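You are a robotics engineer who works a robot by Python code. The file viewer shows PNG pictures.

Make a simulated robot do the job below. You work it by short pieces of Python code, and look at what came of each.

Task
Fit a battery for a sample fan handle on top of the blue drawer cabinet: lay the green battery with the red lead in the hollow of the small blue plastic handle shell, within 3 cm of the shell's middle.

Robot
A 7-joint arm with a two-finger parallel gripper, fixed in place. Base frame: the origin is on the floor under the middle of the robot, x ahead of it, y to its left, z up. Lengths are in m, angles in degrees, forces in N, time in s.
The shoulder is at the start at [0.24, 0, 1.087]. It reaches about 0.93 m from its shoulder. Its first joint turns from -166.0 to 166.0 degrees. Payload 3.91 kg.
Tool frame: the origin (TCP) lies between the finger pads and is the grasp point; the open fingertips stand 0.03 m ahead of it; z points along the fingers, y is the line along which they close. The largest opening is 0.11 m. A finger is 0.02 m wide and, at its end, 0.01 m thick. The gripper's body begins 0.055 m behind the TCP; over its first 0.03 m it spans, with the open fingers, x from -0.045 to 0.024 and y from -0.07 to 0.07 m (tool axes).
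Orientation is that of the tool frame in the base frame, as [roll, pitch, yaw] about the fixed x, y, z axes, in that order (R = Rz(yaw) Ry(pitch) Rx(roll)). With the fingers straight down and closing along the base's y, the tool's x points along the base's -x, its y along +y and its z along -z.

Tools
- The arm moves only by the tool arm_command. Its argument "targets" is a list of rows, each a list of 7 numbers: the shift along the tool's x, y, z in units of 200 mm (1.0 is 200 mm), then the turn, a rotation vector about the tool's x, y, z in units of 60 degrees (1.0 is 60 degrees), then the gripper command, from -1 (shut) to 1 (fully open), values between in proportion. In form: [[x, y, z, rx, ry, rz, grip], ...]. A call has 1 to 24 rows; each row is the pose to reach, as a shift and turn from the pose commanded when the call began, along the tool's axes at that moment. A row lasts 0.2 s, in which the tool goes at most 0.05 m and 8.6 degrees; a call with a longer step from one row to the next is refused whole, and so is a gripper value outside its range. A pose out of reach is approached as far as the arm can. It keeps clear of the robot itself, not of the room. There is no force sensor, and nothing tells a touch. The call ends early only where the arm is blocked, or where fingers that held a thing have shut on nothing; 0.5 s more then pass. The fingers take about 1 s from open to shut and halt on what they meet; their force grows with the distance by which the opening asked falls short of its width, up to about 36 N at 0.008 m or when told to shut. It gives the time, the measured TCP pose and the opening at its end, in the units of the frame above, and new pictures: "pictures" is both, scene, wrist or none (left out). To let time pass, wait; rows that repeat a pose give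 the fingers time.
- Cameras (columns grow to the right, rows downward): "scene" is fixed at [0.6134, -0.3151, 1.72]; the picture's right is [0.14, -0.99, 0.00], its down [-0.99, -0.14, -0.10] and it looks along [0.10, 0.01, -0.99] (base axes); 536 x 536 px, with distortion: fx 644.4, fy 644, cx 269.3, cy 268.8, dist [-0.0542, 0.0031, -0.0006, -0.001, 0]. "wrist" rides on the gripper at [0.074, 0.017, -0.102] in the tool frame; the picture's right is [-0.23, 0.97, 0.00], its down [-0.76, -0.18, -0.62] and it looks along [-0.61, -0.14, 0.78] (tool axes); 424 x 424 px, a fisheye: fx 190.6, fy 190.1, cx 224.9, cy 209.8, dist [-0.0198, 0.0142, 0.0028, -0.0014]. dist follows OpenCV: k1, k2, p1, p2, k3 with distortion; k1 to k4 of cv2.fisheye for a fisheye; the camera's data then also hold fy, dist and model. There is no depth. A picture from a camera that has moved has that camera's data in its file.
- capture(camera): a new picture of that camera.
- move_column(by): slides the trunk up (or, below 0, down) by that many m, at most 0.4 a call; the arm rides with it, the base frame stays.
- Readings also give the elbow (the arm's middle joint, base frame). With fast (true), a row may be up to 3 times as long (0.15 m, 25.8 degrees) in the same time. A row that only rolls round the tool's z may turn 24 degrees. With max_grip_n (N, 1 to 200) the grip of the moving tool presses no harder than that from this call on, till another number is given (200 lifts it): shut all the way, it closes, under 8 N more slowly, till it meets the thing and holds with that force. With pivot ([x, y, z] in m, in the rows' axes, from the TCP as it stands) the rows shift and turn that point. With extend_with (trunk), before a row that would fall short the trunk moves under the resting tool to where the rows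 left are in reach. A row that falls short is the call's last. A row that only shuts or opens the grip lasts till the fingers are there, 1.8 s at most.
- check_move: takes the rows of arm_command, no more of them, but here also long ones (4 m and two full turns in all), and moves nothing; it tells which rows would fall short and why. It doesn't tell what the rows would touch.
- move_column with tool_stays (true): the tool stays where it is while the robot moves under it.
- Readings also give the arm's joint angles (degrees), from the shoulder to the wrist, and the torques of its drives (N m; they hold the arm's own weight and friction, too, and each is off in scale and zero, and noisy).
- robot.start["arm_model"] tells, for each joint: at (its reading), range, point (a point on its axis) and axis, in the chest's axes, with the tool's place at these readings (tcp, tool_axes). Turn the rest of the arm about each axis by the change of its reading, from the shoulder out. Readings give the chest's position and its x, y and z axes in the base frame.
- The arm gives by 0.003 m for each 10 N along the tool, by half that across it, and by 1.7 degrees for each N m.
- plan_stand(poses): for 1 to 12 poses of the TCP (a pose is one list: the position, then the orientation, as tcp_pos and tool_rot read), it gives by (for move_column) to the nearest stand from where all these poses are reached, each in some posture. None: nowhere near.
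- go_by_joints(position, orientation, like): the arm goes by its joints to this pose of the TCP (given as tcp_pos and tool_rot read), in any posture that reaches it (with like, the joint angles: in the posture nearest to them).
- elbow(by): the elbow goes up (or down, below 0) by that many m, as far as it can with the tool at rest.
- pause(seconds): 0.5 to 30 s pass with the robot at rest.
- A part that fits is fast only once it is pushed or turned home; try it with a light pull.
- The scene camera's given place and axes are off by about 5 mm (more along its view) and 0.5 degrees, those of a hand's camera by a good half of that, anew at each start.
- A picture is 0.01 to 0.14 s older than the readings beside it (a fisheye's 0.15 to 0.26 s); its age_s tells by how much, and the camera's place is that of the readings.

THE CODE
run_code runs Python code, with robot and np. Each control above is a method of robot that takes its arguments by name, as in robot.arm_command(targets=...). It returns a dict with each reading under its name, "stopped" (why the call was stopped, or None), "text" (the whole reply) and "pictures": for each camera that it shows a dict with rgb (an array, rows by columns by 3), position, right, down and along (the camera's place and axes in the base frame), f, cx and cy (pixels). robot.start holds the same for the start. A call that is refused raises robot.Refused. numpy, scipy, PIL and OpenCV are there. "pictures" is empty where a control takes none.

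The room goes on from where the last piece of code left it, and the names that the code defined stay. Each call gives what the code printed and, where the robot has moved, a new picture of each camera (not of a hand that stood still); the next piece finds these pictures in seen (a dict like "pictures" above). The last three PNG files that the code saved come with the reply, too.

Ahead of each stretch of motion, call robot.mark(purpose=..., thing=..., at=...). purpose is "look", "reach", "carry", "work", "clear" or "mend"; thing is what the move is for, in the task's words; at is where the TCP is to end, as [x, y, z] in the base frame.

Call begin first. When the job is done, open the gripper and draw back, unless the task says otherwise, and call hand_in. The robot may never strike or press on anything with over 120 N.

Request:
begin()

```text
The code runs in /workdir/runs/start0.
clock: 0.0
tcp_pos: [0.5556, 0.0207, 1.0517]
tool_rot: [-180.0, 0.0, -180.0]
grip_width: 0.1098
joint angles: [60.0, 92.3, -59.7, 131.7, -67.1, 110.4, -103.5]
joint torques: [0.1, 9.83, 6.49, -2.3, -0.09, 0.03, -0.11]
elbow: [0.4458, -0.2927, 1.1196]
trunk travel left (down, up): [-0.602, 0.08]
chest position: [0.1396, 0.0, 1.0877]
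chest axes: [[1.0, 0.0, 0.0], [0.0, 1.0, 0.0], [0.0, 0.0, 1.0]]
at 0 s; pictures: scene, wrist
```

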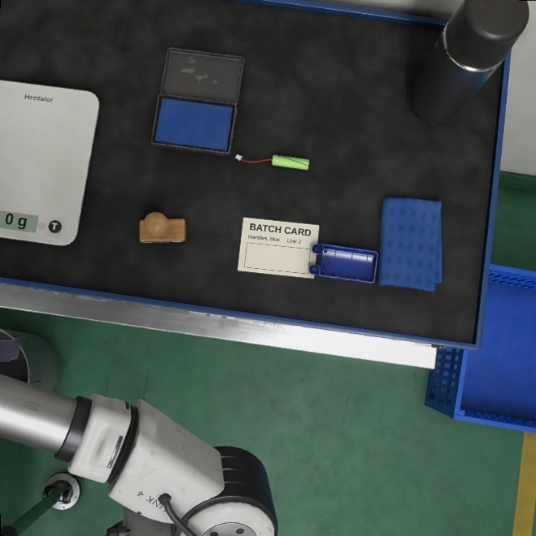

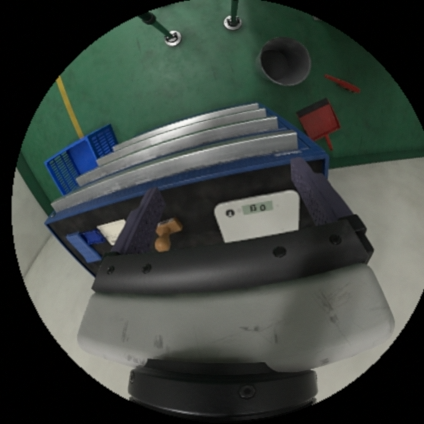

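```python
from PIL import Image
import cv2
s=robot.start
print({k:v for k,v in s.items() if k not in('pictures',)})
for c,p in s['pictures'].items():
    print(c,{k:v for k,v in p.items() if k!='rgb'})
sc=s['pictures']['scene']['rgb']
Image.fromarray(sc).crop((220,130,400,310)).resize((1080,1080),Image.BICUBIC).save('a.png')
Image.fromarray(s['pictures']['wrist']['rgb']).resize((1272,1272),Image.BICUBIC).save('b.png')
Image.fromarray(sc).resize((1072,1072),Image.BICUBIC).save('c.png')
```

```text
{'stopped': None, 'text': 'clock: 0.0\ntcp_pos: [0.5556, 0.0207, 1.0517]\ntool_rot: [-180.0, 0.0, -180.0]\ngrip_width: 0.1098\njoint angles: [60.0, 92.3, -59.7, 131.7, -67.1, 110.4, -103.5]\njoint torques: [0.1, 9.83, 6.49, -2.3, -0.09, 0.03, -0.11]\nelbow: [0.4458, -0.2927, 1.1196]\ntrunk travel left (down, up): [-0.602, 0.08]\nchest position: [0.1396, 0.0, 1.0877]\nchest axes: [[1.0, 0.0, 0.0], [0.0, 1.0, 0.0], [0.0, 0.0, 1.0]]', 'clock': 0.0, 'tcp_pos': [0.5556, 0.0207, 1.0517], 'tool_rot': [-180.0, 0.0, -180.0], 'grip_width': 0.1098, 'joint angles': [60.0, 92.3, -59.7, 131.7, -67.1, 110.4, -103.5], 'joint torques': [0.1, 9.83, 6.49, -2.3, -0.09, 0.03, -0.11], 'elbow': [0.4458, -0.2927, 1.1196], 'trunk travel left (down, up)': [-0.602, 0.08], 'chest position': [0.1396, 0.0, 1.0877], 'chest axes': [[1.0, 0.0, 0.0], [0.0, 1.0, 0.0], [0.0, 0.0, 1.0]], 'arm_model': {'at': [59.96, 92.33, -59.75, 131.68, -67.07, 110.41, -103.46], 'range': [[-164.0, 164.0], [-66.0, 124.0], [-147.0, 147.0], [2.0, 147.0], [-164.0, 164.0], [-115.0, 115.0], [-172.0, 172.0]], 'point': [[0.1, 0.0, 0.1], [0.1, 0.0, 0.0], [0.154, -0.0934, 0.0044], [0.3061, -0.2955, 0.0324], [0.3617, -0.2027, 0.0855], [0.4151, 0.0204, 0.1709], [0.4151, 0.0204, 0.1009]], 'axis': [[0.0, 0.0, -1.0], [-0.8656, -0.5007, 0.0], [0.5002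, -0.8649, 0.0407], [-0.4537, -0.2218, 0.8631], [0.2181, 0.9114, 0.3489], [-0.9725, 0.2327, -0.0001], [0.0001, 0.0002, -1.0]], 'slides': [False, False, False, False, False, False, False], 'tcp': [0.4151, 0.0204, -0.0341], 'tool_axes': [[-1.0, -0.0001, -0.0001], [-0.0001, 1.0, 0.0002], [0.0001, 0.0002, -1.0]]}}
scene {'position': array([ 0.6134, -0.3151,  1.72  ]), 'right': array([ 0.1369, -0.9906,  0.    ]), 'down': array([-0.9853, -0.1361, -0.1033]), 'along': array([ 0.1024,  0.0141, -0.9946]), 'f': 644.4, 'cx': 269.3, 'cy': 268.8, 'fy': 644.0, 'dist': array([-0.0542,  0.0031, -0.0006, -0.001 ,  0.    ]), 'model': 'radial', 'age_s': 0.037}
wrist {'position': array([0.4819, 0.038 , 1.1546]), 'right': array([ 2.271e-01,  9.739e-01, -8.000e-04]), 'down': array([ 0.7622, -0.1772,  0.6226]), 'along': array([ 0.6062, -0.1421, -0.7825]), 'f': 190.6, 'cx': 224.9, 'cy': 209.8, 'fy': 190.1, 'dist': array([-0.0198,  0.0142,  0.0028, -0.0014]), 'model': 'fisheye', 'age_s': 0.184}
at 0 s; pictures: a.png, b.png, c.png
```

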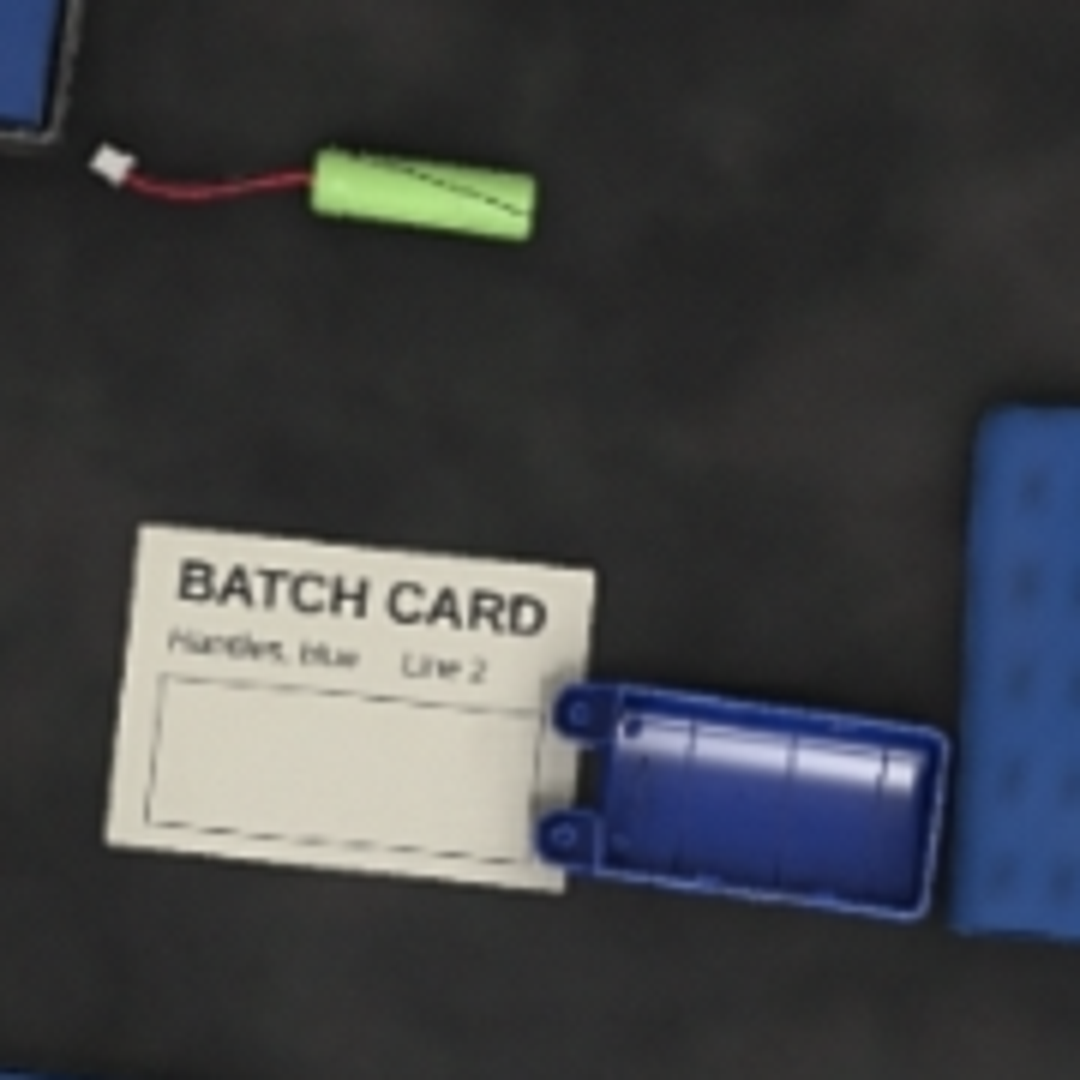

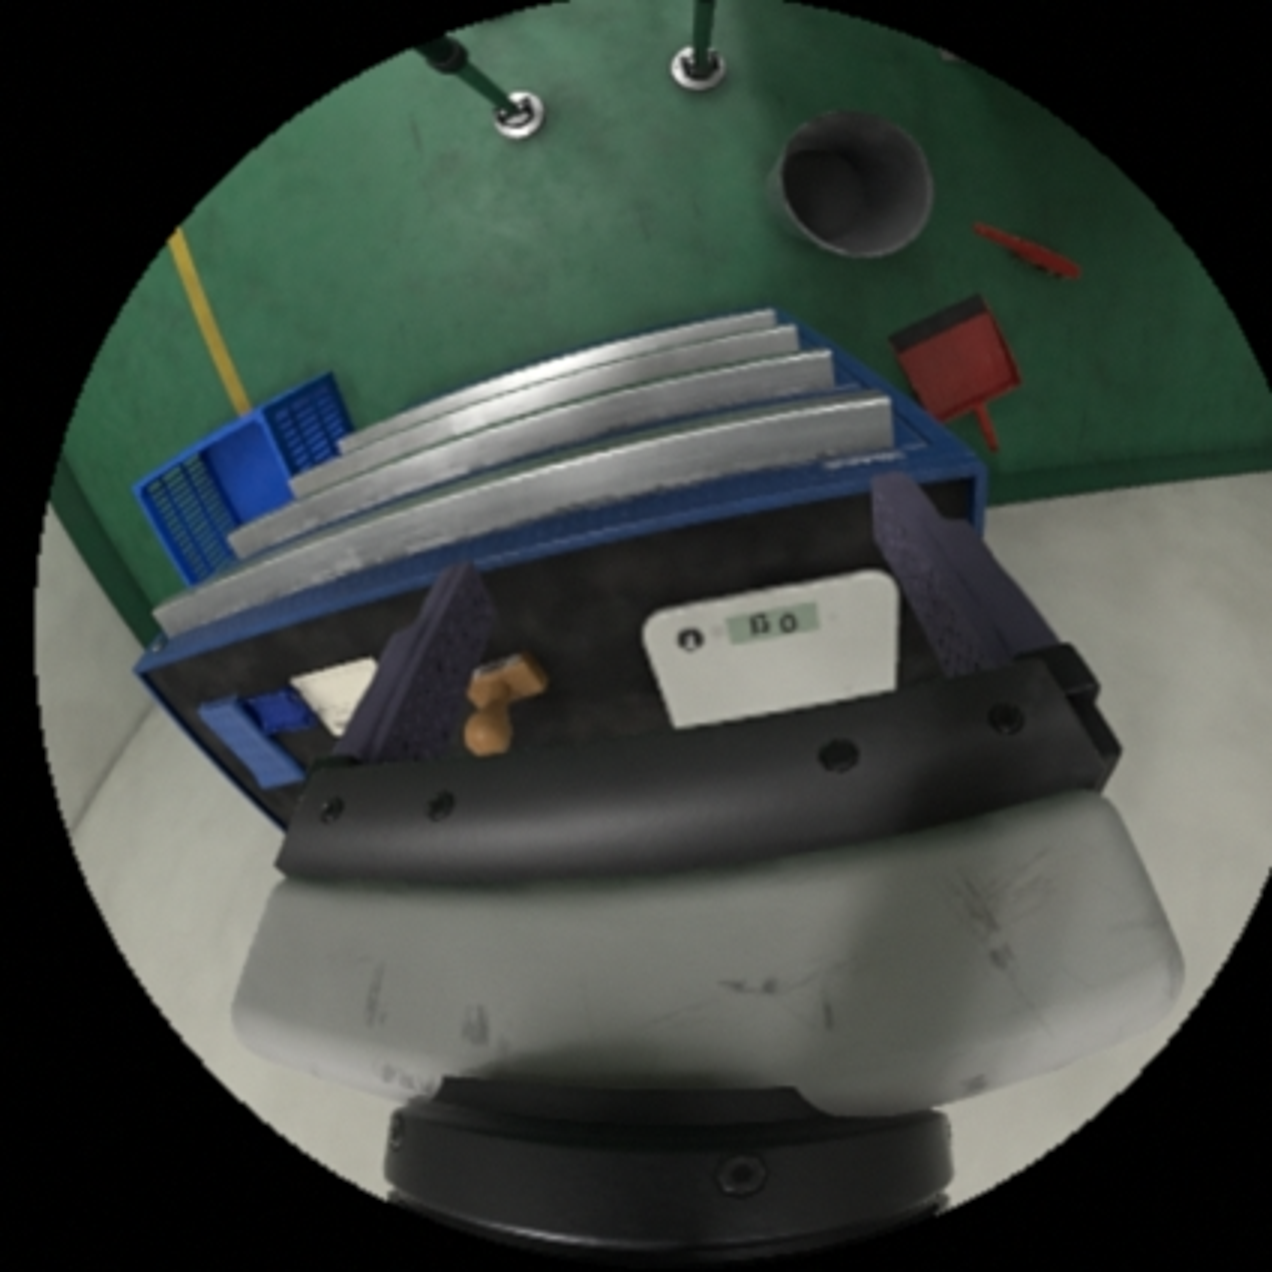

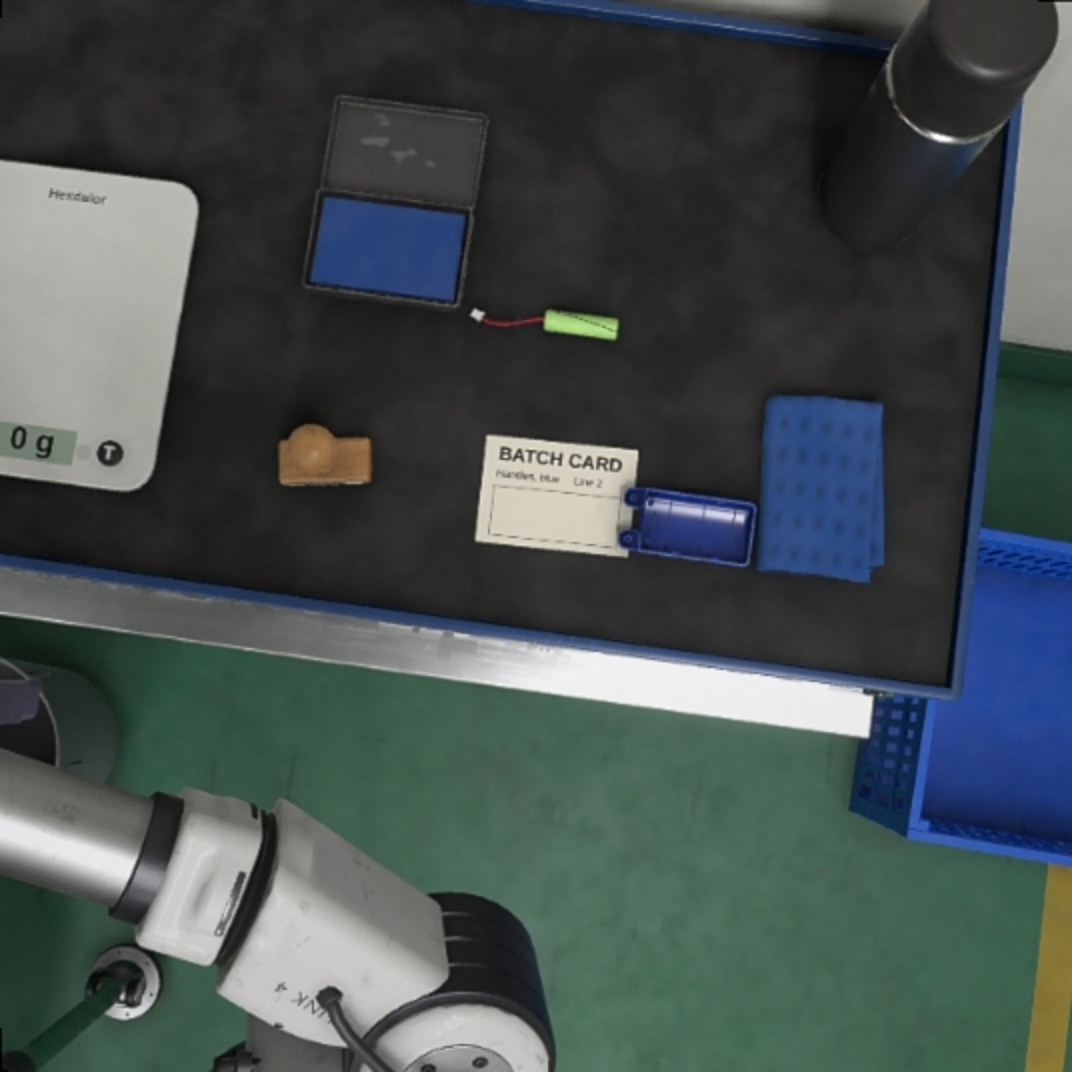

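```python
from scipy.spatial.transform import Rotation as Rot
def Kof(p): return np.array([[p['f'],0,p['cx']],[0,p['fy'],p['cy']],[0,0,1.]])
def Rof(p): return np.stack([p['right'],p['down'],p['along']],1)
def ray(p,uv):
    a=np.array(uv,float).reshape(1,1,2)
    if p['model']=='fisheye':
        x=(uv[0]-p['cx'])/p['f'];y=(uv[1]-p['cy'])/p['fy'];td=np.hypot(x,y);k=p['dist'];t=td
        for _ in range(30): t=td/(1+k[0]*t**2+k[1]*t**4+k[2]*t**6+k[3]*t**8)
        d=np.array([x/td*np.sin(t),y/td*np.sin(t),np.cos(t)])
    else:
        n=cv2.undistortPoints(a,Kof(p),np.array(p['dist'])).ravel(); d=np.array([n[0],n[1],1])
    d=Rof(p)@d
    return np.array(p['position']),d/np.linalg.norm(d)
def proj(p,X):
    c=np.linalg.solve(Rof(p),(np.atleast_2d(X)-p['position']).T).T
    if p['model']=='fisheye':
        r=np.hypot(c[:,0],c[:,1]);t=np.arctan2(r,c[:,2]);k=p['dist'];td=t*(1+k[0]*t**2+k[1]*t**4+k[2]*t**6+k[3]*t**8)
        return np.stack([p['cx']+p['f']*td*c[:,0]/r,p['cy']+p['fy']*td*c[:,1]/r],1)
    return cv2.projectPoints(c.reshape(-1,1,3),np.zeros(3),np.zeros(3),Kof(p),np.array(p['dist']))[0].reshape(-1,2)
def onz(p,uv,z):
    o,d=ray(p,uv); return o+d*(z-o[2])/d[2]
def tri(*obs):
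    A=np.zeros((3,3));b=np.zeros(3);rs=[ray(p,uv) for p,uv in obs]
    for o,d in rs:
        M=np.eye(3)-np.outer(d,d);A+=M;b+=M@o
    X=np.linalg.solve(A,b)
    return X,[np.linalg.norm(np.cross(X-o,d)) for o,d in rs]
np.set_printoptions(precision=4,suppress=True)
S0=s['pictures']['scene'];W0=s['pictures']['wrist']
def up(uv,k,o=(0,0)): return ((uv[0]+.5)/k-.5+o[0],(uv[1]+.5)/k-.5+o[1])
for n,a,b in [('T',(110,453),(689,638)),('knob',(312,448),(487,730)),('card nl',(476,541),(374,659)),('card nr',(627,557),(292,680)),('cab corner',(961,697),(136,665)),('cloth nr',(869,582),(199,707)),('0',(18,437),(788,624))]:
    print(n,*tri((S0,up(a,2)),(W0,up(b,3))))
def crop(p,box,k,name):
    im=Image.fromarray(p['rgb']).crop(box); im.resize((im.width*k,im.height*k),Image.BICUBIC).save(name)
crop(W0,(40,180,200,290),7,'a.png')
```

```text
T [ 0.7189 -0.0075  0.8606] [np.float64(0.0010940476137052593), np.float64(0.0010940476137053124)]
knob [ 0.7334 -0.1527  0.905 ] [np.float64(0.002064895684168821), np.float64(0.0020648956841689235)]
card nl [ 0.6952 -0.2606  0.8459] [np.float64(0.00038138911032649305), np.float64(0.00038138911032656233)]
card nr [ 0.6976 -0.3641  0.8485] [np.float64(0.000978534883478252), np.float64(0.000978534883478368)]
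cab corner [ 0.6336 -0.6004  0.8495] [np.float64(0.0015017584710270463), np.float64(0.0015017584710270773)]
cloth nr [ 0.7019 -0.528   0.8557] [np.float64(0.0015511506318082301), np.float64(0.0015511506318082494)]
0 [0.7218 0.0583 0.8601] [np.float64(0.00024611580980523316), np.float64(0.0002461158098052631)]
at 0 s; pictures: a.png
```

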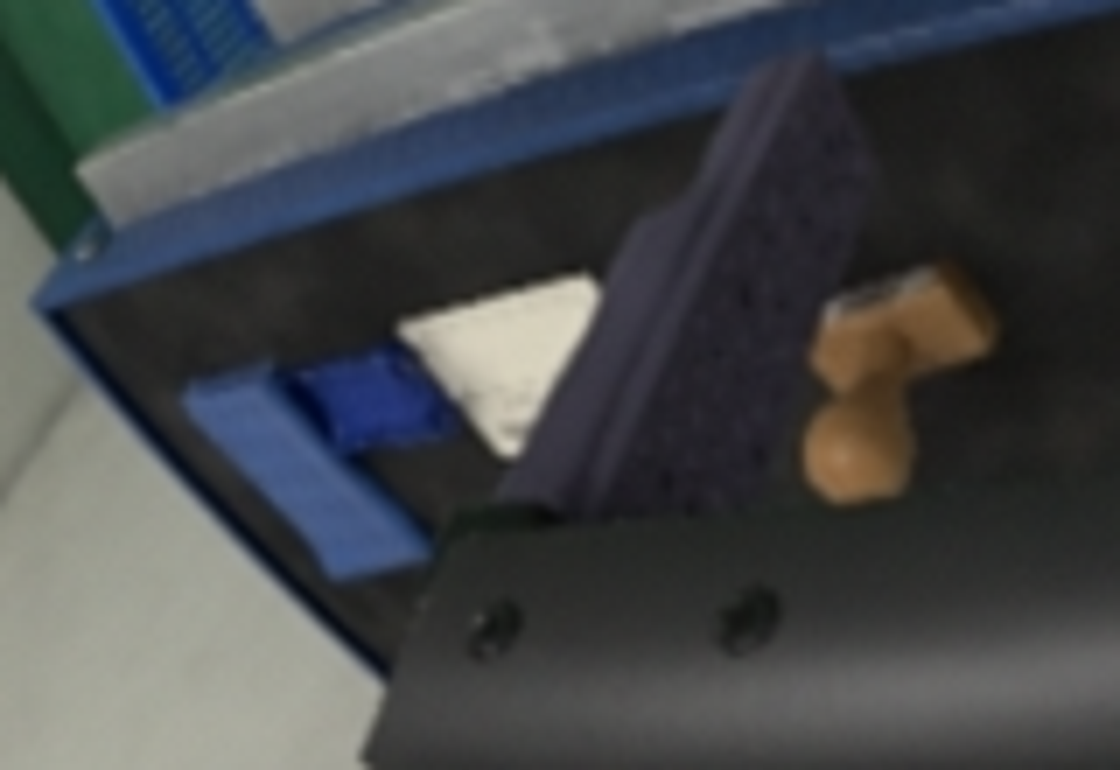

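```python
o=(220,130)
for n,uv,z in [('bat L',(314,181),.853),('bat R',(534,208),.853),('bat top',(425,160),.853),('bat bot',(418,229),.853),('plug',(112,164),.848),
 ('sh FL',(615,682),.862),('sh FR',(950,730),.862),('sh NR',(925,921),.862),('sh NL',(592,873),.862),('ear F',(580,713),.862),('ear N',(564,836),.862)]:
    print(n,onz(S0,up(uv,6,o),z))
for n,uv,z in [('flask base',(875,195),.845),('flask top',(992,20),1.09),('pad NR',(459,308),.855),('lid FR',(489,115),.855),('cloth NL',(760,570),.855)]:
    print(n,onz(S0,up(uv,2),z))
for yaw in (90,-90):
    print(yaw,robot.plan_stand(poses=[[.853,-.31,.875,180,0,yaw],[.853,-.31,.96,180,0,yaw],[.725,-.41,.88,180,0,yaw]])['text'])
```

```text
bat L [ 0.853  -0.2857  0.853 ]
bat R [ 0.8536 -0.3366  0.853 ]
bat top [ 0.8614 -0.3103  0.853 ]
bat bot [ 0.8451 -0.3109  0.853 ]
plug [ 0.852  -0.2387  0.848 ]
sh FL [ 0.7457 -0.3685  0.862 ]
sh FR [ 0.7452 -0.4444  0.862 ]
sh NR [ 0.7018 -0.444   0.862 ]
sh NL [ 0.7023 -0.369   0.862 ]
ear F [ 0.7377 -0.3617  0.862 ]
ear N [ 0.7097 -0.3617  0.862 ]
flask base [ 0.9779 -0.5049  0.845 ]
flask top [ 0.9798 -0.5032  1.09  ]
pad NR [ 0.8528 -0.2264  0.855 ]
lid FR [ 0.9938 -0.2272  0.855 ]
cloth NL [ 0.7014 -0.4534  0.855 ]
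90 by: None
-90 by: None
at 0 s; pictures: scene, wrist
```

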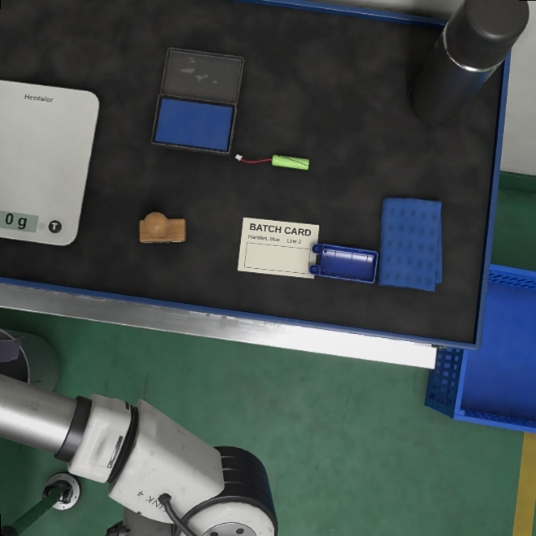

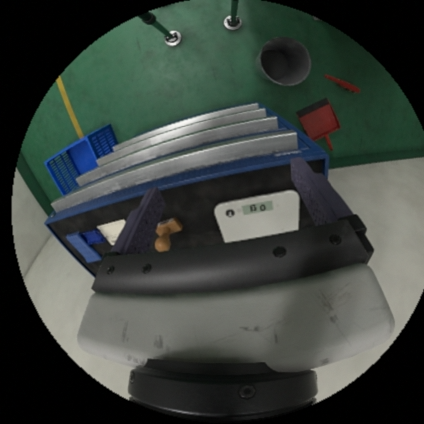

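```python
def RM(e): return Rot.from_euler('xyz',e,degrees=True)
cur_p=np.array(s['tcp_pos']);cur_R=RM(s['tool_rot'])
def row(p,R,g,p0=None,R0=None):
    p0=cur_p if p0 is None else p0;R0=cur_R if R0 is None else R0
    return list(R0.inv().apply(np.array(p)-p0)/.2)+list((R0.inv()*R).as_rotvec(degrees=True)/60)+[g]
for yaw in (90,-90):
    for P in ([.853,-.31,.875],[.853,-.31,.96],[.725,-.41,.88]):
        print(yaw,P,robot.plan_stand(poses=[P+[180,0,yaw]])['text'])
        print('   ',robot.check_move(targets=[row(P,RM([180,0,yaw]),0)])['text'])
```

```text
90 [0.853, -0.31, 0.875] by: 0.0
    every row is in reach
90 [0.853, -0.31, 0.96] by: None
    every row is in reach
90 [0.725, -0.41, 0.88] by: 0.0
    every row is in reach
-90 [0.853, -0.31, 0.875] by: 0.0
    would fall short: row 1 (row 1: joint 6, 7 at its end (1 is at the shoulder); short by 0.284 m and 54.0 degrees; another posture of the arm reaches the last pose; with extend_with the robot looks for a place from which the rows are in reach)
-90 [0.853, -0.31, 0.96] by: None
    would fall short: row 1 (row 1: joint 6, 7 at its end (1 is at the shoulder); short by 0.268 m and 54.0 degrees; another posture of the arm reaches the last pose; with extend_with the robot looks for a place from which the rows are in reach)
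-90 [0.725, -0.41, 0.88] by: 0.0
    would fall short: row 1 (row 1: joint 6, 7 at its end (1 is at the shoulder); short by 0.303 m and 55.0 degrees; another posture of the arm reaches the last pose; with extend_with the robot looks for a place from which the rows are in reach)
at 0 s; pictures: scene, wrist
```

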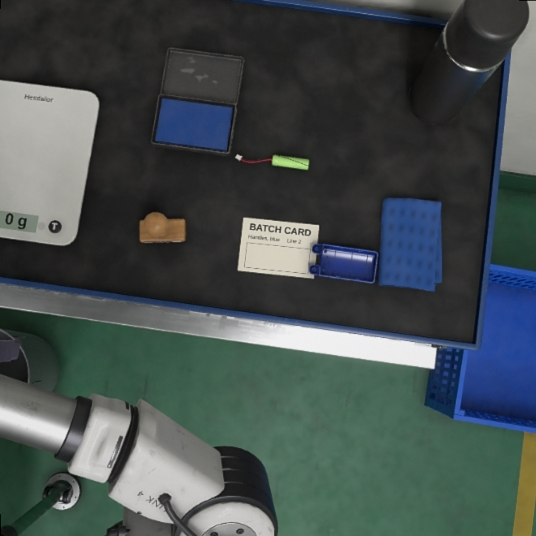

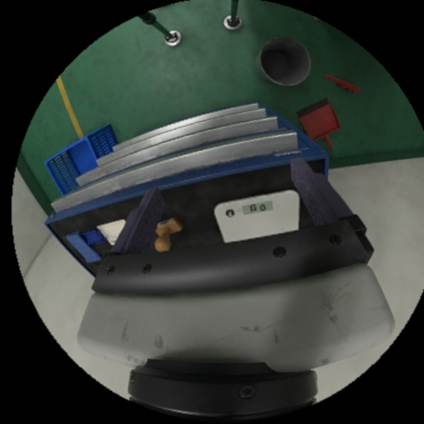

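```python
cur_g=1.0
def G(w): return w/0.11*2-1
def ease(n,a=0.25):
    t=np.linspace(0,1,2001);v=np.minimum(1,np.minimum(t,1-t)/a);c=np.cumsum(v);c/=c[-1]
    return np.interp(np.arange(1,n+1)/n,t,c)
def bez(ctrl,u):
    c=np.array(ctrl,float)
    def f(t):
        q=c.copy()
        while len(q)>1:q=q[:-1]*(1-t)+q[1:]*t
        return q[0]
    T=np.linspace(0,1,201);P=np.array([f(t) for t in T]);L=np.r_[0,np.cumsum(np.linalg.norm(np.diff(P,axis=0),axis=1))]
    if L[-1]<1e-9: return [c[0]]*len(u)
    return [f(np.interp(x*L[-1],L,T)) for x in u]
def plan(ctrl,R,g,n):
    u=ease(n);P=bez([cur_p]+list(ctrl),u);rv=(cur_R.inv()*R).as_rotvec()
    return [row(p,cur_R*Rot.from_rotvec(rv*x),cur_g+(g-cur_g)*x) for p,x in zip(P,u)]
def run(rows,**k):
    global cur_p,cur_R,cur_g
    rows=[[float(v) for v in r] for r in rows]
    r=robot.arm_command(targets=rows,**k)
    l=rows[-1];cur_p=cur_p+cur_R.apply(np.array(l[:3])*.2);cur_R=cur_R*Rot.from_rotvec(np.array(l[3:6])*60,degrees=True);cur_g=l[6]
    print(r['text']);return r
Rg=RM([180,0,90])
tgt=[.852,-.308,.93]
rows=plan([[.70,-.14,1.05],[.84,-.295,1.01],tgt],Rg,G(.05),15)
c=robot.check_move(targets=[[float(v) for v in r] for r in rows])['text'];print(c)
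if 'every row' in c:
    robot.mark(purpose='reach',thing='green battery',at=tgt)
    r=run(rows)
    W1=robot.capture(camera='wrist')['pictures']['wrist'];S1=robot.capture(camera='scene')['pictures']['scene']
    crop(W1,(0,0,424,424),3,'a.png')
```

```text
every row is in reach
clock: 3.5
tcp_pos: [0.8508, -0.3073, 0.93]
tool_rot: [-180.0, 0.0, 90.1]
grip_width: 0.05
joint angles: [50.8, 96.2, -93.8, 48.1, -82.9, 91.4, -92.8]
joint torques: [0.51, 17.39, 6.1, -0.21, -0.09, -0.04, -0.09]
elbow: [0.4932, -0.2555, 1.1251]
joints allow a turn about the tool's z of: [260.0, -80.0]
trunk travel left (down, up): [-0.602, 0.08]
chest position: [0.1396, 0.0, 1.0877]
chest axes: [[1.0, 0.0, -0.0001], [0.0, 1.0, 0.0], [0.0001, 0.0, 1.0]]
at 4 s; pictures: scene, wrist, a.png
```

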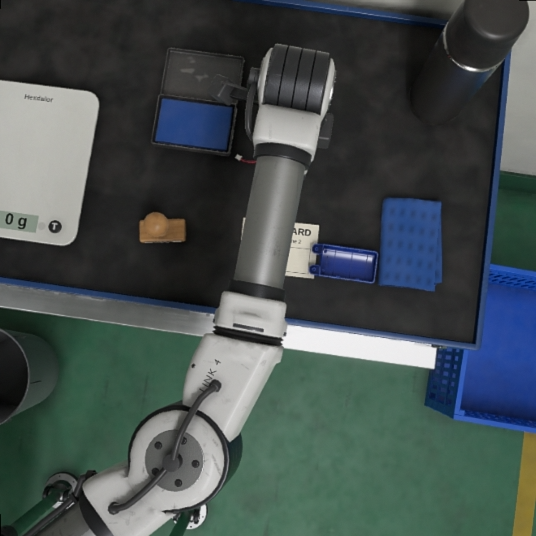

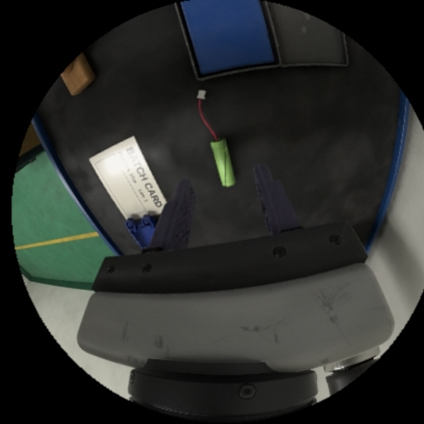

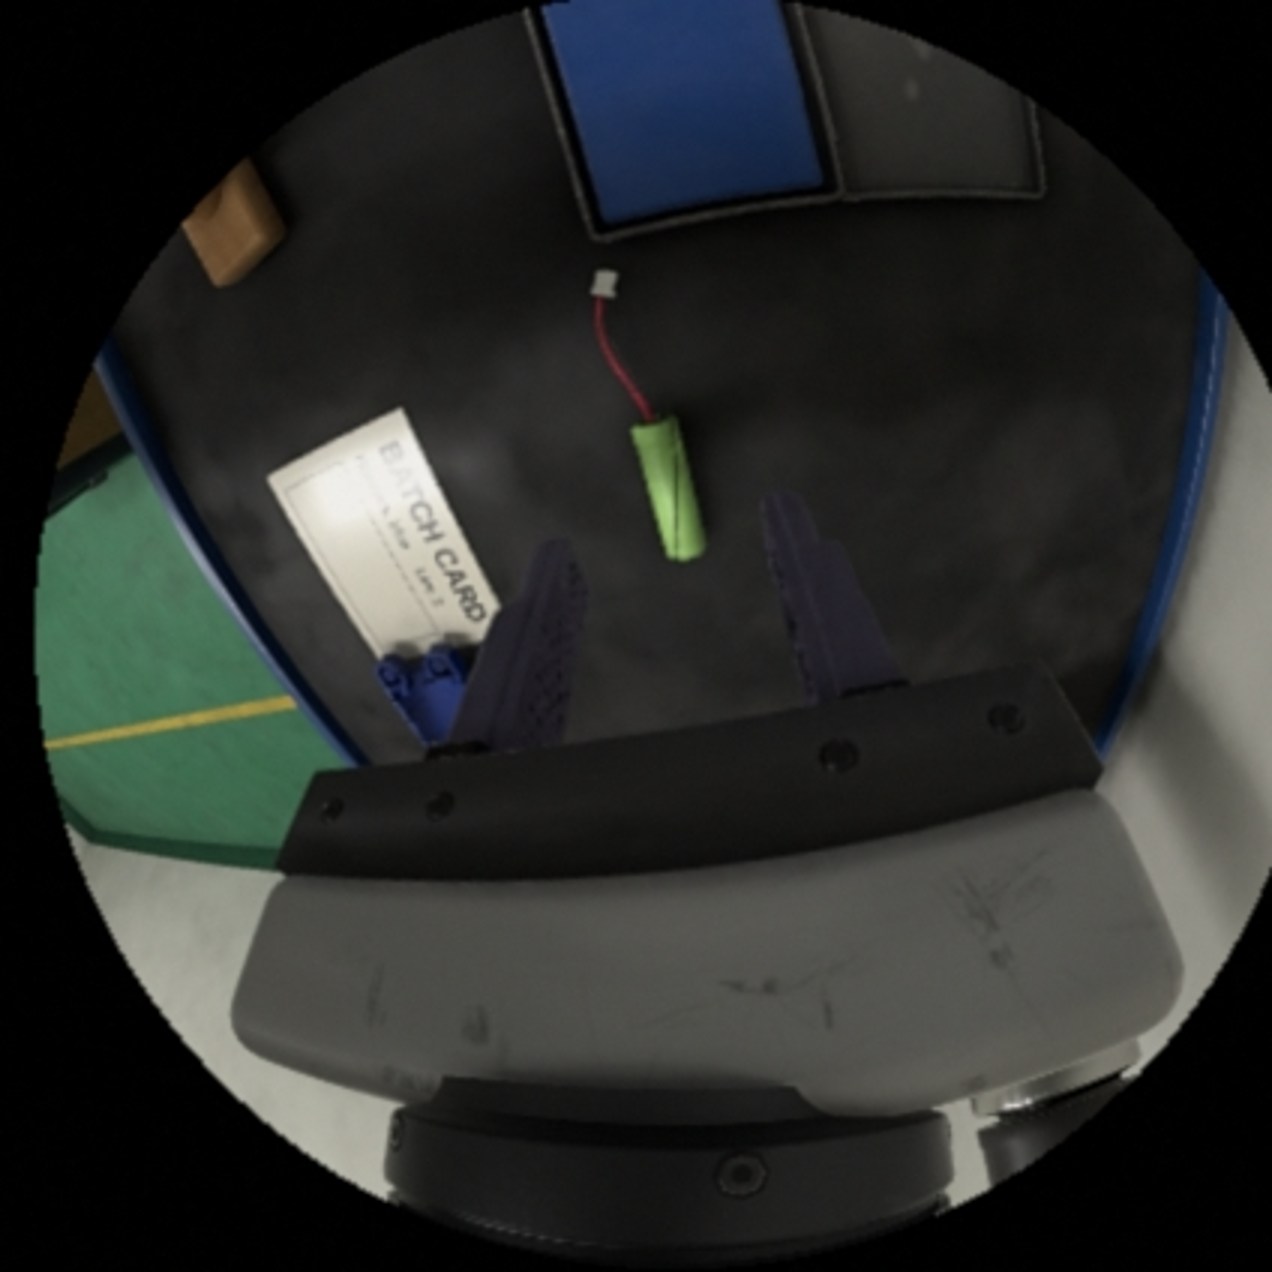

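```python
print({k:v for k,v in W1.items() if k!='rgb'})
rr=robot.capture(camera='wrist');print(rr['text'])
o=(220,130)
L=[('card nl',up((105,843),6,o),(267,476)),('card fl',up((140,524),6,o),(402,407)),('plug',up((112,164),6,o),(605,283)),('bat L',up((314,181),6,o),(654,423)),('bat R',up((534,208),6,o),(686,553)),
('earF',up((580,713),6,o),(440,660)),('earN',up((564,836),6,o),(390,671)),('pad NR',up((459,308),2),(597,239)),('lid FR',up((488,115),2),(1044,194))]
for n,a,b in L: print(n,*tri((S0,a),(W1,up(b,3))))
print('card nl ww',*tri((W0,up((586,272),7,(40,180))),(W1,up((267,476),3))))
crop(W1,(160,80,300,240),7,'a.png');crop(W1,(80,125,200,255),8,'b.png')
```

```text
{'position': array([ 0.8699, -0.2342,  1.0322]), 'right': array([ 0.9741, -0.2258, -0.0039]), 'down': array([-0.1741, -0.7618,  0.6241]), 'along': array([-0.1439, -0.6072, -0.7814]), 'f': 190.6, 'cx': 224.9, 'cy': 209.8, 'fy': 190.1, 'dist': array([-0.0198,  0.0142,  0.0028, -0.0014]), 'model': 'fisheye', 'age_s': 0.172}
taken
card nl [ 0.695  -0.2598  0.8526] [np.float64(1.8654548790436002e-05), np.float64(1.86545487905313e-05)]
card fl [ 0.7682 -0.2573  0.8535] [np.float64(0.00017668822323400668), np.float64(0.00017668822323416814)]
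plug [ 0.8478 -0.2396  0.8629] [np.float64(0.0004247196104558022), np.float64(0.0004247196104558181)]
bat L [ 0.8505 -0.2859  0.8614] [np.float64(0.00019368343244832373), np.float64(0.00019368343244816988)]
bat R [ 0.8506 -0.3357  0.8602] [np.float64(0.001276101586757638), np.float64(0.0012761015867577307)]
earF [ 0.7372 -0.361   0.8615] [np.float64(0.0008802724801475472), np.float64(0.0008802724801475393)]
earN [ 0.7092 -0.361   0.8625] [np.float64(0.0007710769599880459), np.float64(0.0007710769599880658)]
pad NR [ 0.8495 -0.2268  0.8668] [np.float64(0.0008537852470085665), np.float64(0.0008537852470085592)]
lid FR [ 0.9989 -0.2248  0.8435] [np.float64(0.0004983794876772547), np.float64(0.0004983794876772825)]
card nl ww [ 0.6904 -0.2604  0.8477] [np.float64(0.00014430471890690028), np.float64(0.00014430471890686708)]
at 4 s; pictures: a.png, b.png
```

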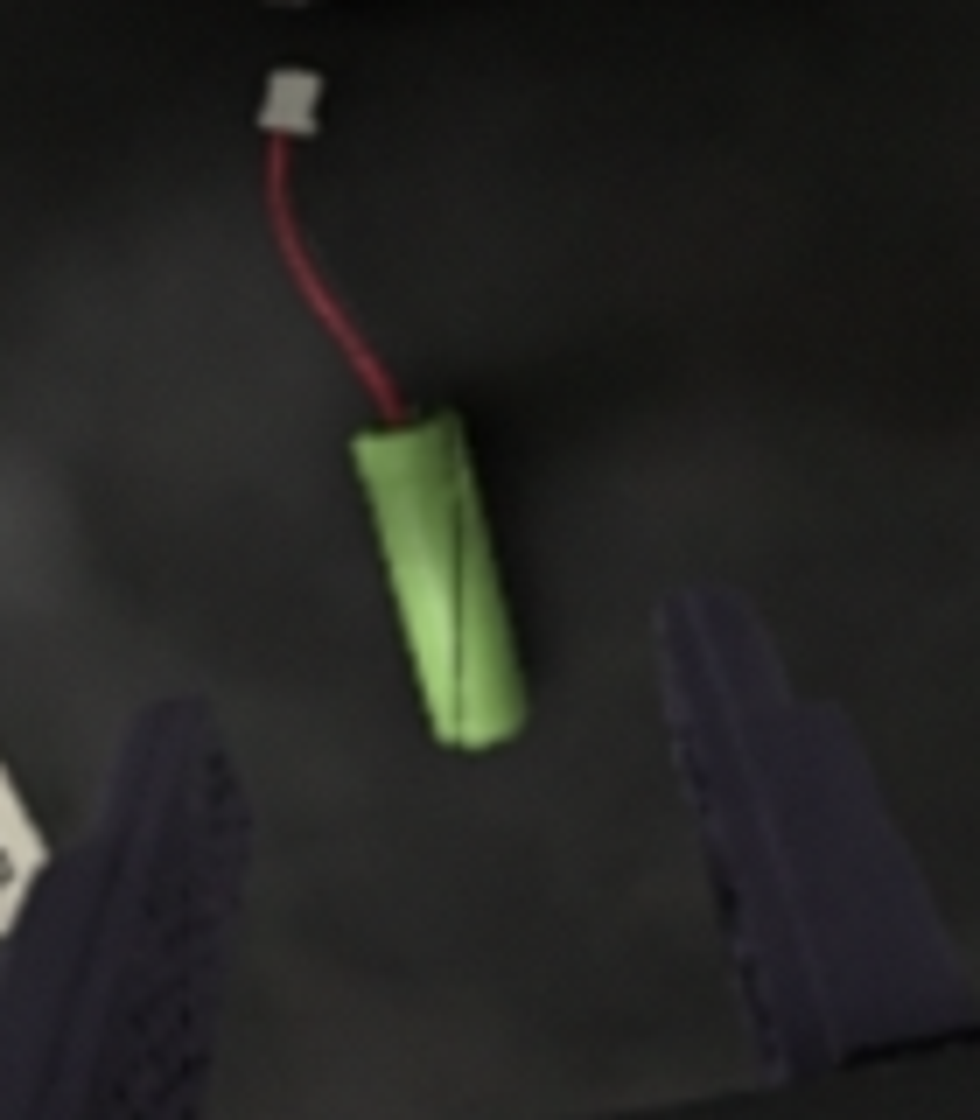

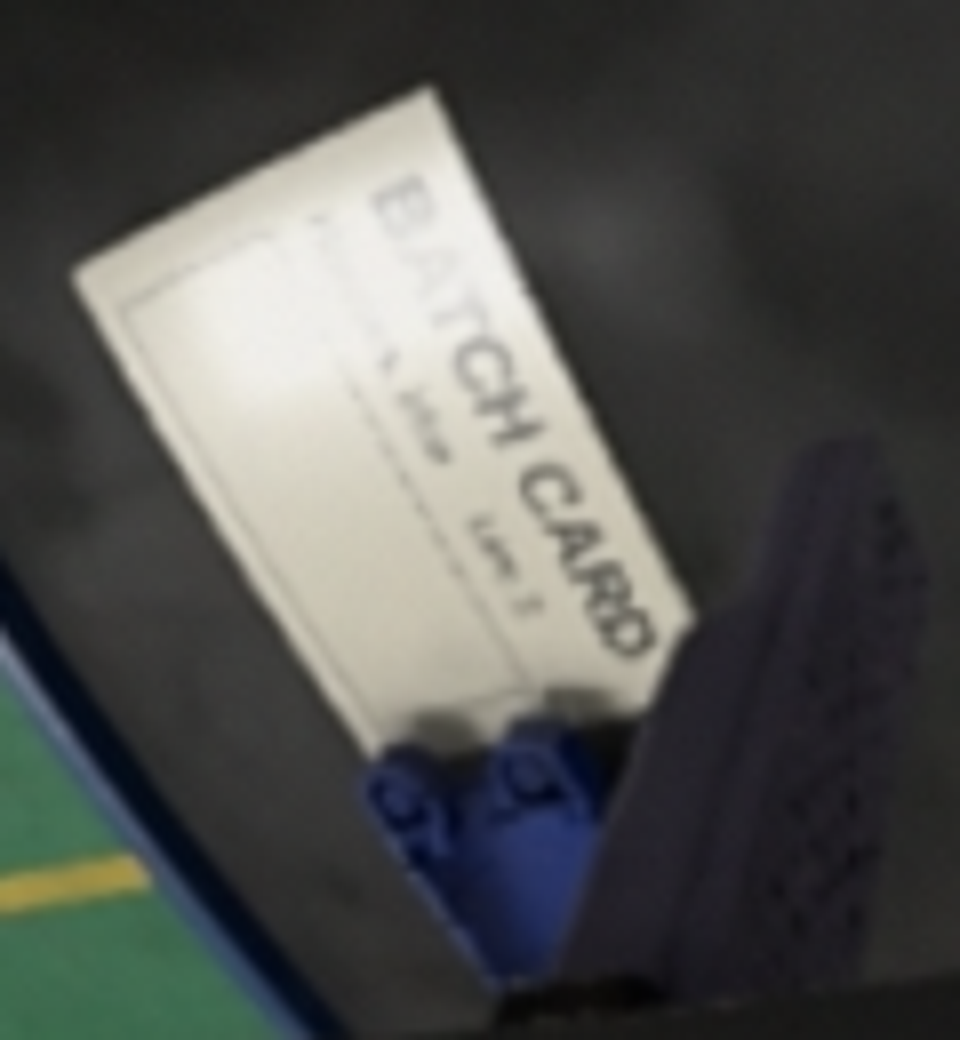

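```python
from scipy.optimize import least_squares
from PIL import ImageDraw
def adj(p,e):
    R=Rof(p);R2=R@Rot.from_rotvec(e[3:]).as_matrix();q=dict(p)
    q['position']=np.array(p['position'])+R@e[:3];q['right'],q['down'],q['along']=R2.T;return q
cams={'S0':S0,'W0':W0,'W1':W1}
b0=(40,180);b1=(80,125);a1=(160,80)
F={'nl':{'S0':up((105,843),6,o),'W0':up((586,272),7,b0),'W1':up((71,275),8,b1)},
   'fl':{'S0':up((140,524),6,o),'W1':up((431,86),8,b1)},
   'fr':{'S0':up((597,571),6,o),'W1':up((697,621),8,b1)},
   'nr':{'S0':up((563,891),6,o),'W0':up((396,325),7,b0)},
   'T':{'S0':up((110,453),2),'W0':up((689,638),3)},
   '0':{'S0':up((18,437),2),'W0':up((788,624),3)},
   'knob':{'S0':up((312,448),2),'W0':up((858,450),7,b0)},
   'corner':{'S0':up((961,697),2),'W0':up((30,303),7,b0)},
   'plug':{'S0':up((112,164),6,o),'W1':up((292,102),7,a1)},
   'earF':{'S0':up((580,713),6,o),'W1':up((530,772),8,b1)},
   'earN':{'S0':up((564,836),6,o),'W1':up((396,800),8,b1)},
   'pad':{'S0':up((459,308),2),'W1':up((597,239),3)},
   'lid':{'S0':up((488,115),2),'W1':up((1044,194),3)},
   'bL':{'S0':up((314,181),6,o),'W1':up((405,425),7,a1)},
   'bR':{'S0':up((534,208),6,o),'W1':up((481,728),7,a1)}}
def BA(F,cams,extra=None):
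    names=list(F);X0=np.array([tri(*[(cams[c],uv) for c,uv in F[n].items()])[0] for n in names])
    def res(v):
        es,ew=v[:6],v[6:12];X=dict(zip(names,v[13:].reshape(-1,3)))
        C={k:adj(p,es if k[0]=='S' else ew) for k,p in cams.items()}
        out=list(es/[.003,.003,.006,.006,.006,.006])+list(ew/[.002,.002,.003,.0035,.0035,.0035])
        for n in names:
            for c,uv in F[n].items(): out+=list((proj(C[c],X[n])[0]-uv)/.5)
        for n in('nl','fl','fr','nr'): out.append((X[n][2]-v[12])/.0003)
        if extra: out+=list(extra(C,X,v))
        return np.array(out)
    sol=least_squares(res,np.r_[np.zeros(12),.85,X0.ravel()],x_scale=.003,loss='soft_l1')
    sd=np.sqrt(np.diag(np.linalg.inv(sol.jac.T@sol.jac)));v=sol.x
    print('cost',sol.cost,'es',v[:6],'ew',v[6:12],'z',v[12],'+-',sd[12])
    X=dict(zip(names,v[13:].reshape(-1,3)))
    for n,d in zip(names,sd[13:].reshape(-1,3)):print(n,X[n],d)
    print('card',np.linalg.norm(X['nl']-X['fl']),np.linalg.norm(X['fr']-X['fl']))
    return v[:6],v[6:12],v[12],X
es,ew,zt,X=BA(F,cams)
def overlay(p,q,box,k,lines,name):
    im=Image.fromarray(np.clip(255*(p['rgb']/255.)**.6,0,255).astype('uint8')).crop(box);im=im.resize((im.width*k,im.height*k),Image.BICUBIC);d=ImageDraw.Draw(im)
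    for Ls,col in lines:
        uv=(proj(q,np.array(Ls))-box[:2]+.5)*k-.5;d.line([tuple(x) for x in uv],fill=col,width=1)
    im.save(name)
def fingers(r,w=None):
    p=np.array(r['tcp_pos']);R=RM(r['tool_rot']);w=r['grip_width'] if w is None else w;out=[]
    for sg in(1,-1):
        out.append((p+R.apply([[.01,sg*w/2,-.02],[.01,sg*w/2,.03],[-.01,sg*w/2,.03],[-.01,sg*w/2,-.02]]),'red'))
        out.append((p+R.apply([[.01,sg*w/2,.03],[.01,sg*(w/2+.01),.03],[.01,sg*(w/2+.01),.0]]),'yellow'))
    return out
r1=r
overlay(W1,adj(W1,ew),(140,130,310,260),7,fingers(r1),'a.png')
overlay(W0,adj(W0,ew),(100,140,380,270),5,fingers(s),'b.png')
```

```text
cost 22.232591805909266 es [ 0.0005  0.0014 -0.0043 -0.0033 -0.0005 -0.0036] ew [-0.0004 -0.0001  0.0007 -0.0009 -0.0005  0.001 ] z 0.8484777932870586 +- 0.003216834560999296
nl [ 0.6906 -0.2606  0.8485] [0.0013 0.0009 0.0032]
fl [ 0.7649 -0.2577  0.8485] [0.0014 0.001  0.0032]
fr [ 0.7673 -0.3519  0.8484] [0.0014 0.0021 0.0032]
nr [ 0.6946 -0.365   0.8485] [0.0013 0.0011 0.0032]
T [ 0.7135 -0.008   0.8663] [0.0022 0.0018 0.0036]
0 [0.7156 0.0565 0.8673] [0.0024 0.0022 0.0038]
knob [ 0.7299 -0.152   0.9089] [0.0017 0.0013 0.0032]
corner [ 0.6314 -0.5998  0.8572] [0.0016 0.003  0.0048]
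plug [ 0.8461 -0.2397  0.8553] [0.0017 0.0012 0.0043]
earF [ 0.734  -0.3626  0.8608] [0.0014 0.0011 0.0032]
earN [ 0.7057 -0.3626  0.8617] [0.0013 0.001  0.0032]
pad [ 0.8479 -0.2261  0.8581] [0.0017 0.0013 0.0044]
lid [ 0.99   -0.2256  0.8554] [0.0042 0.0015 0.0064]
bL [ 0.8489 -0.2868  0.8559] [0.0017 0.0013 0.0041]
bR [ 0.8488 -0.3367  0.8565] [0.0017 0.0013 0.0033]
card 0.07434303879134062 0.09427464426551099
at 4 s; pictures: a.png, b.png
```

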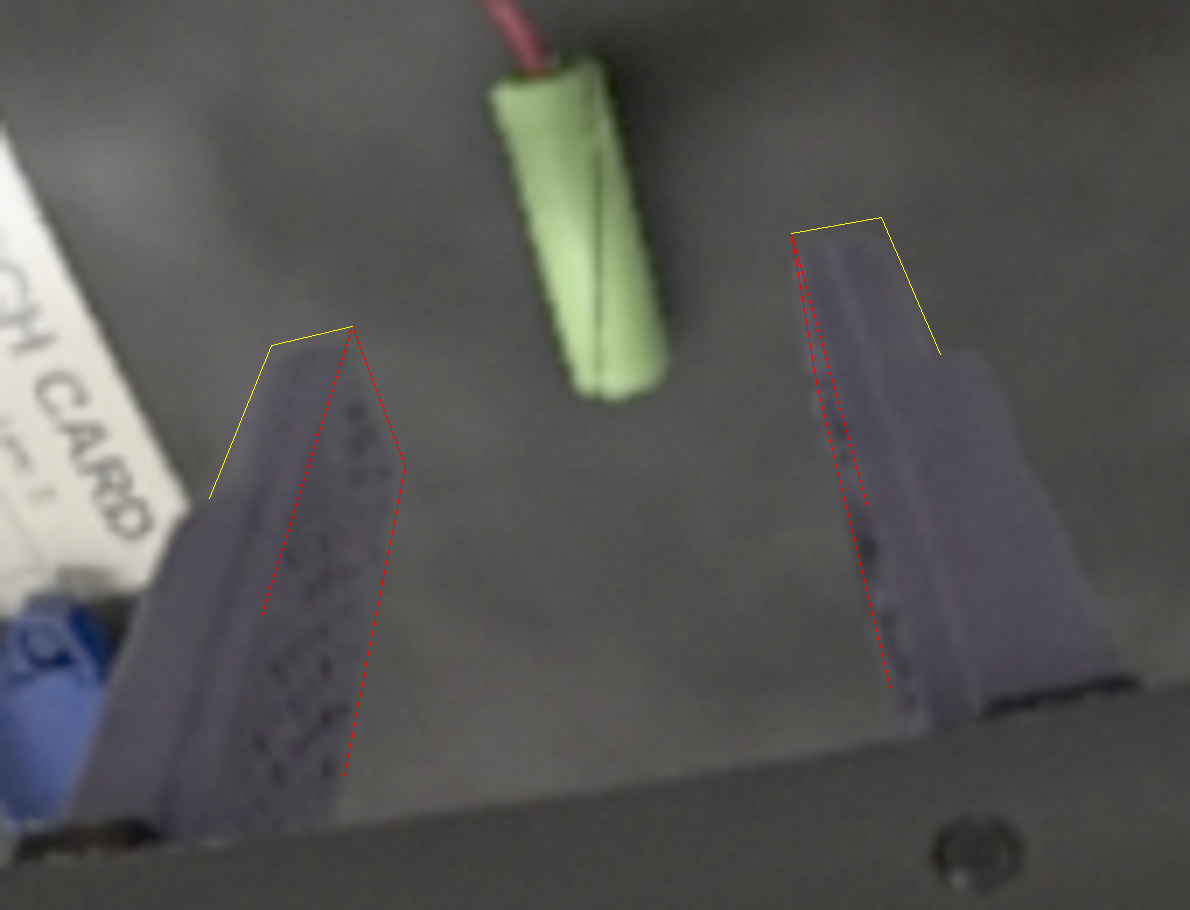

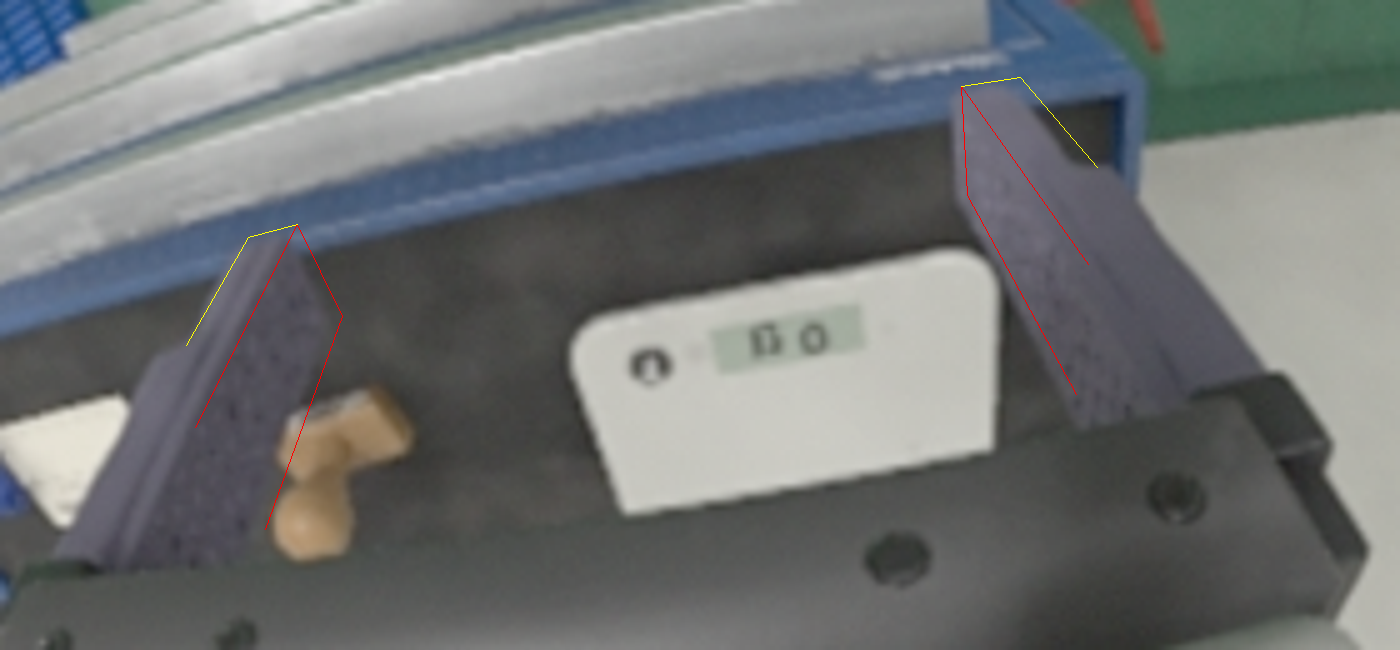

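```python
def BA(F,cams,extra=None,flat=('nl','fl','nr')):
    names=list(F);X0=np.array([tri(*[(cams[c],uv) for c,uv in F[n].items()])[0] for n in names])
    def res(v):
        es,ew=v[:6],v[6:12];X=dict(zip(names,v[13:].reshape(-1,3)))
        C={k:adj(p,es if k[0]=='S' else ew) for k,p in cams.items()}
        out=list(es/[.003,.003,.006,.006,.006,.006])+list(ew/[.002,.002,.003,.0035,.0035,.0035])
        for n in names:
            for c,uv in F[n].items(): out+=list((proj(C[c],X[n])[0]-uv)/.5)
        for n in flat: out.append((X[n][2]-v[12])/.0003)
        if extra: out+=list(extra(C,X,v))
        return np.array(out)
    sol=least_squares(res,np.r_[np.zeros(12),.85,X0.ravel()],x_scale=.003,loss='soft_l1')
    sd=np.sqrt(np.diag(np.linalg.inv(sol.jac.T@sol.jac)));v=sol.x
    print('cost',sol.cost,'es',v[:6],'ew',v[6:12],'z',v[12],'+-',sd[12])
    X=dict(zip(names,v[13:].reshape(-1,3)))
    for n,d in zip(names,sd[13:].reshape(-1,3)):print(n,X[n],d)
    print('card',np.linalg.norm(X['nl']-X['fl']),np.linalg.norm(X['nr']-X['nl']))
    return v[:6],v[6:12],v[12],X
def T(r,x): return np.array(r['tcp_pos'])+RM(r['tool_rot']).apply(x)
def extra(C,X,v):
    out=[]
    for c,r_,x,uv in [('W0',s,[-.01,.0549,.03],up((956,200),5,(100,140))),('W0',s,[-.01,-.0549,.03],up((339,323),5,(100,140))),
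                      ('W0',s,[.01,.0549,.03],up((951,92),5,(100,140))),('W0',s,[.01,-.0549,.03],up((290,232),5,(100,140))),
                      ('W1',r1,[.01,.025,.03],up((788,240),7,(140,130))),('W1',r1,[.01,-.025,.03],up((347,336),7,(140,130)))]:
        out+=list((proj(C[c],T(r_,x))[0]-uv)/1.0)
    return out
F.pop('fr')
es,ew,zt,X=BA(F,cams,extra)
crop(S0,(300,230,390,295),14,'a.png')
```

```text
cost 5.983587091505699 es [ 0.0003  0.0015 -0.0082 -0.003  -0.0002 -0.0052] ew [ 0.0005 -0.0009  0.     -0.001   0.0002  0.0009] z 0.847576960466773 +- 0.0016597940746541967
nl [ 0.6907 -0.2602  0.8476] [0.0011 0.0006 0.0017]
fl [ 0.7655 -0.2572  0.8476] [0.0008 0.0007 0.0017]
nr [ 0.6949 -0.3653  0.8476] [0.0011 0.001  0.0017]
T [ 0.7133 -0.0066  0.8659] [0.0018 0.001  0.0025]
0 [0.7152 0.058  0.867 ] [0.002  0.0011 0.0029]
knob [ 0.73   -0.1512  0.9082] [0.0013 0.0009 0.0019]
corner [ 0.6317 -0.6019  0.8554] [0.0014 0.0026 0.0036]
plug [ 0.8472 -0.239   0.8538] [0.0006 0.0007 0.0031]
earF [ 0.7344 -0.3628  0.8597] [0.001  0.0009 0.0018]
earN [ 0.706  -0.3629  0.8605] [0.0011 0.0009 0.0018]
pad [ 0.8489 -0.2253  0.8566] [0.0006 0.0008 0.0032]
lid [ 0.9914 -0.2248  0.8552] [0.0036 0.001  0.006 ]
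bL [ 0.8501 -0.2864  0.8546] [0.0007 0.001  0.003 ]
bR [ 0.8499 -0.3366  0.8553] [0.0007 0.001  0.0021]
card 0.07479562341683908 0.10521014974233647
at 4 s; pictures: a.png
```

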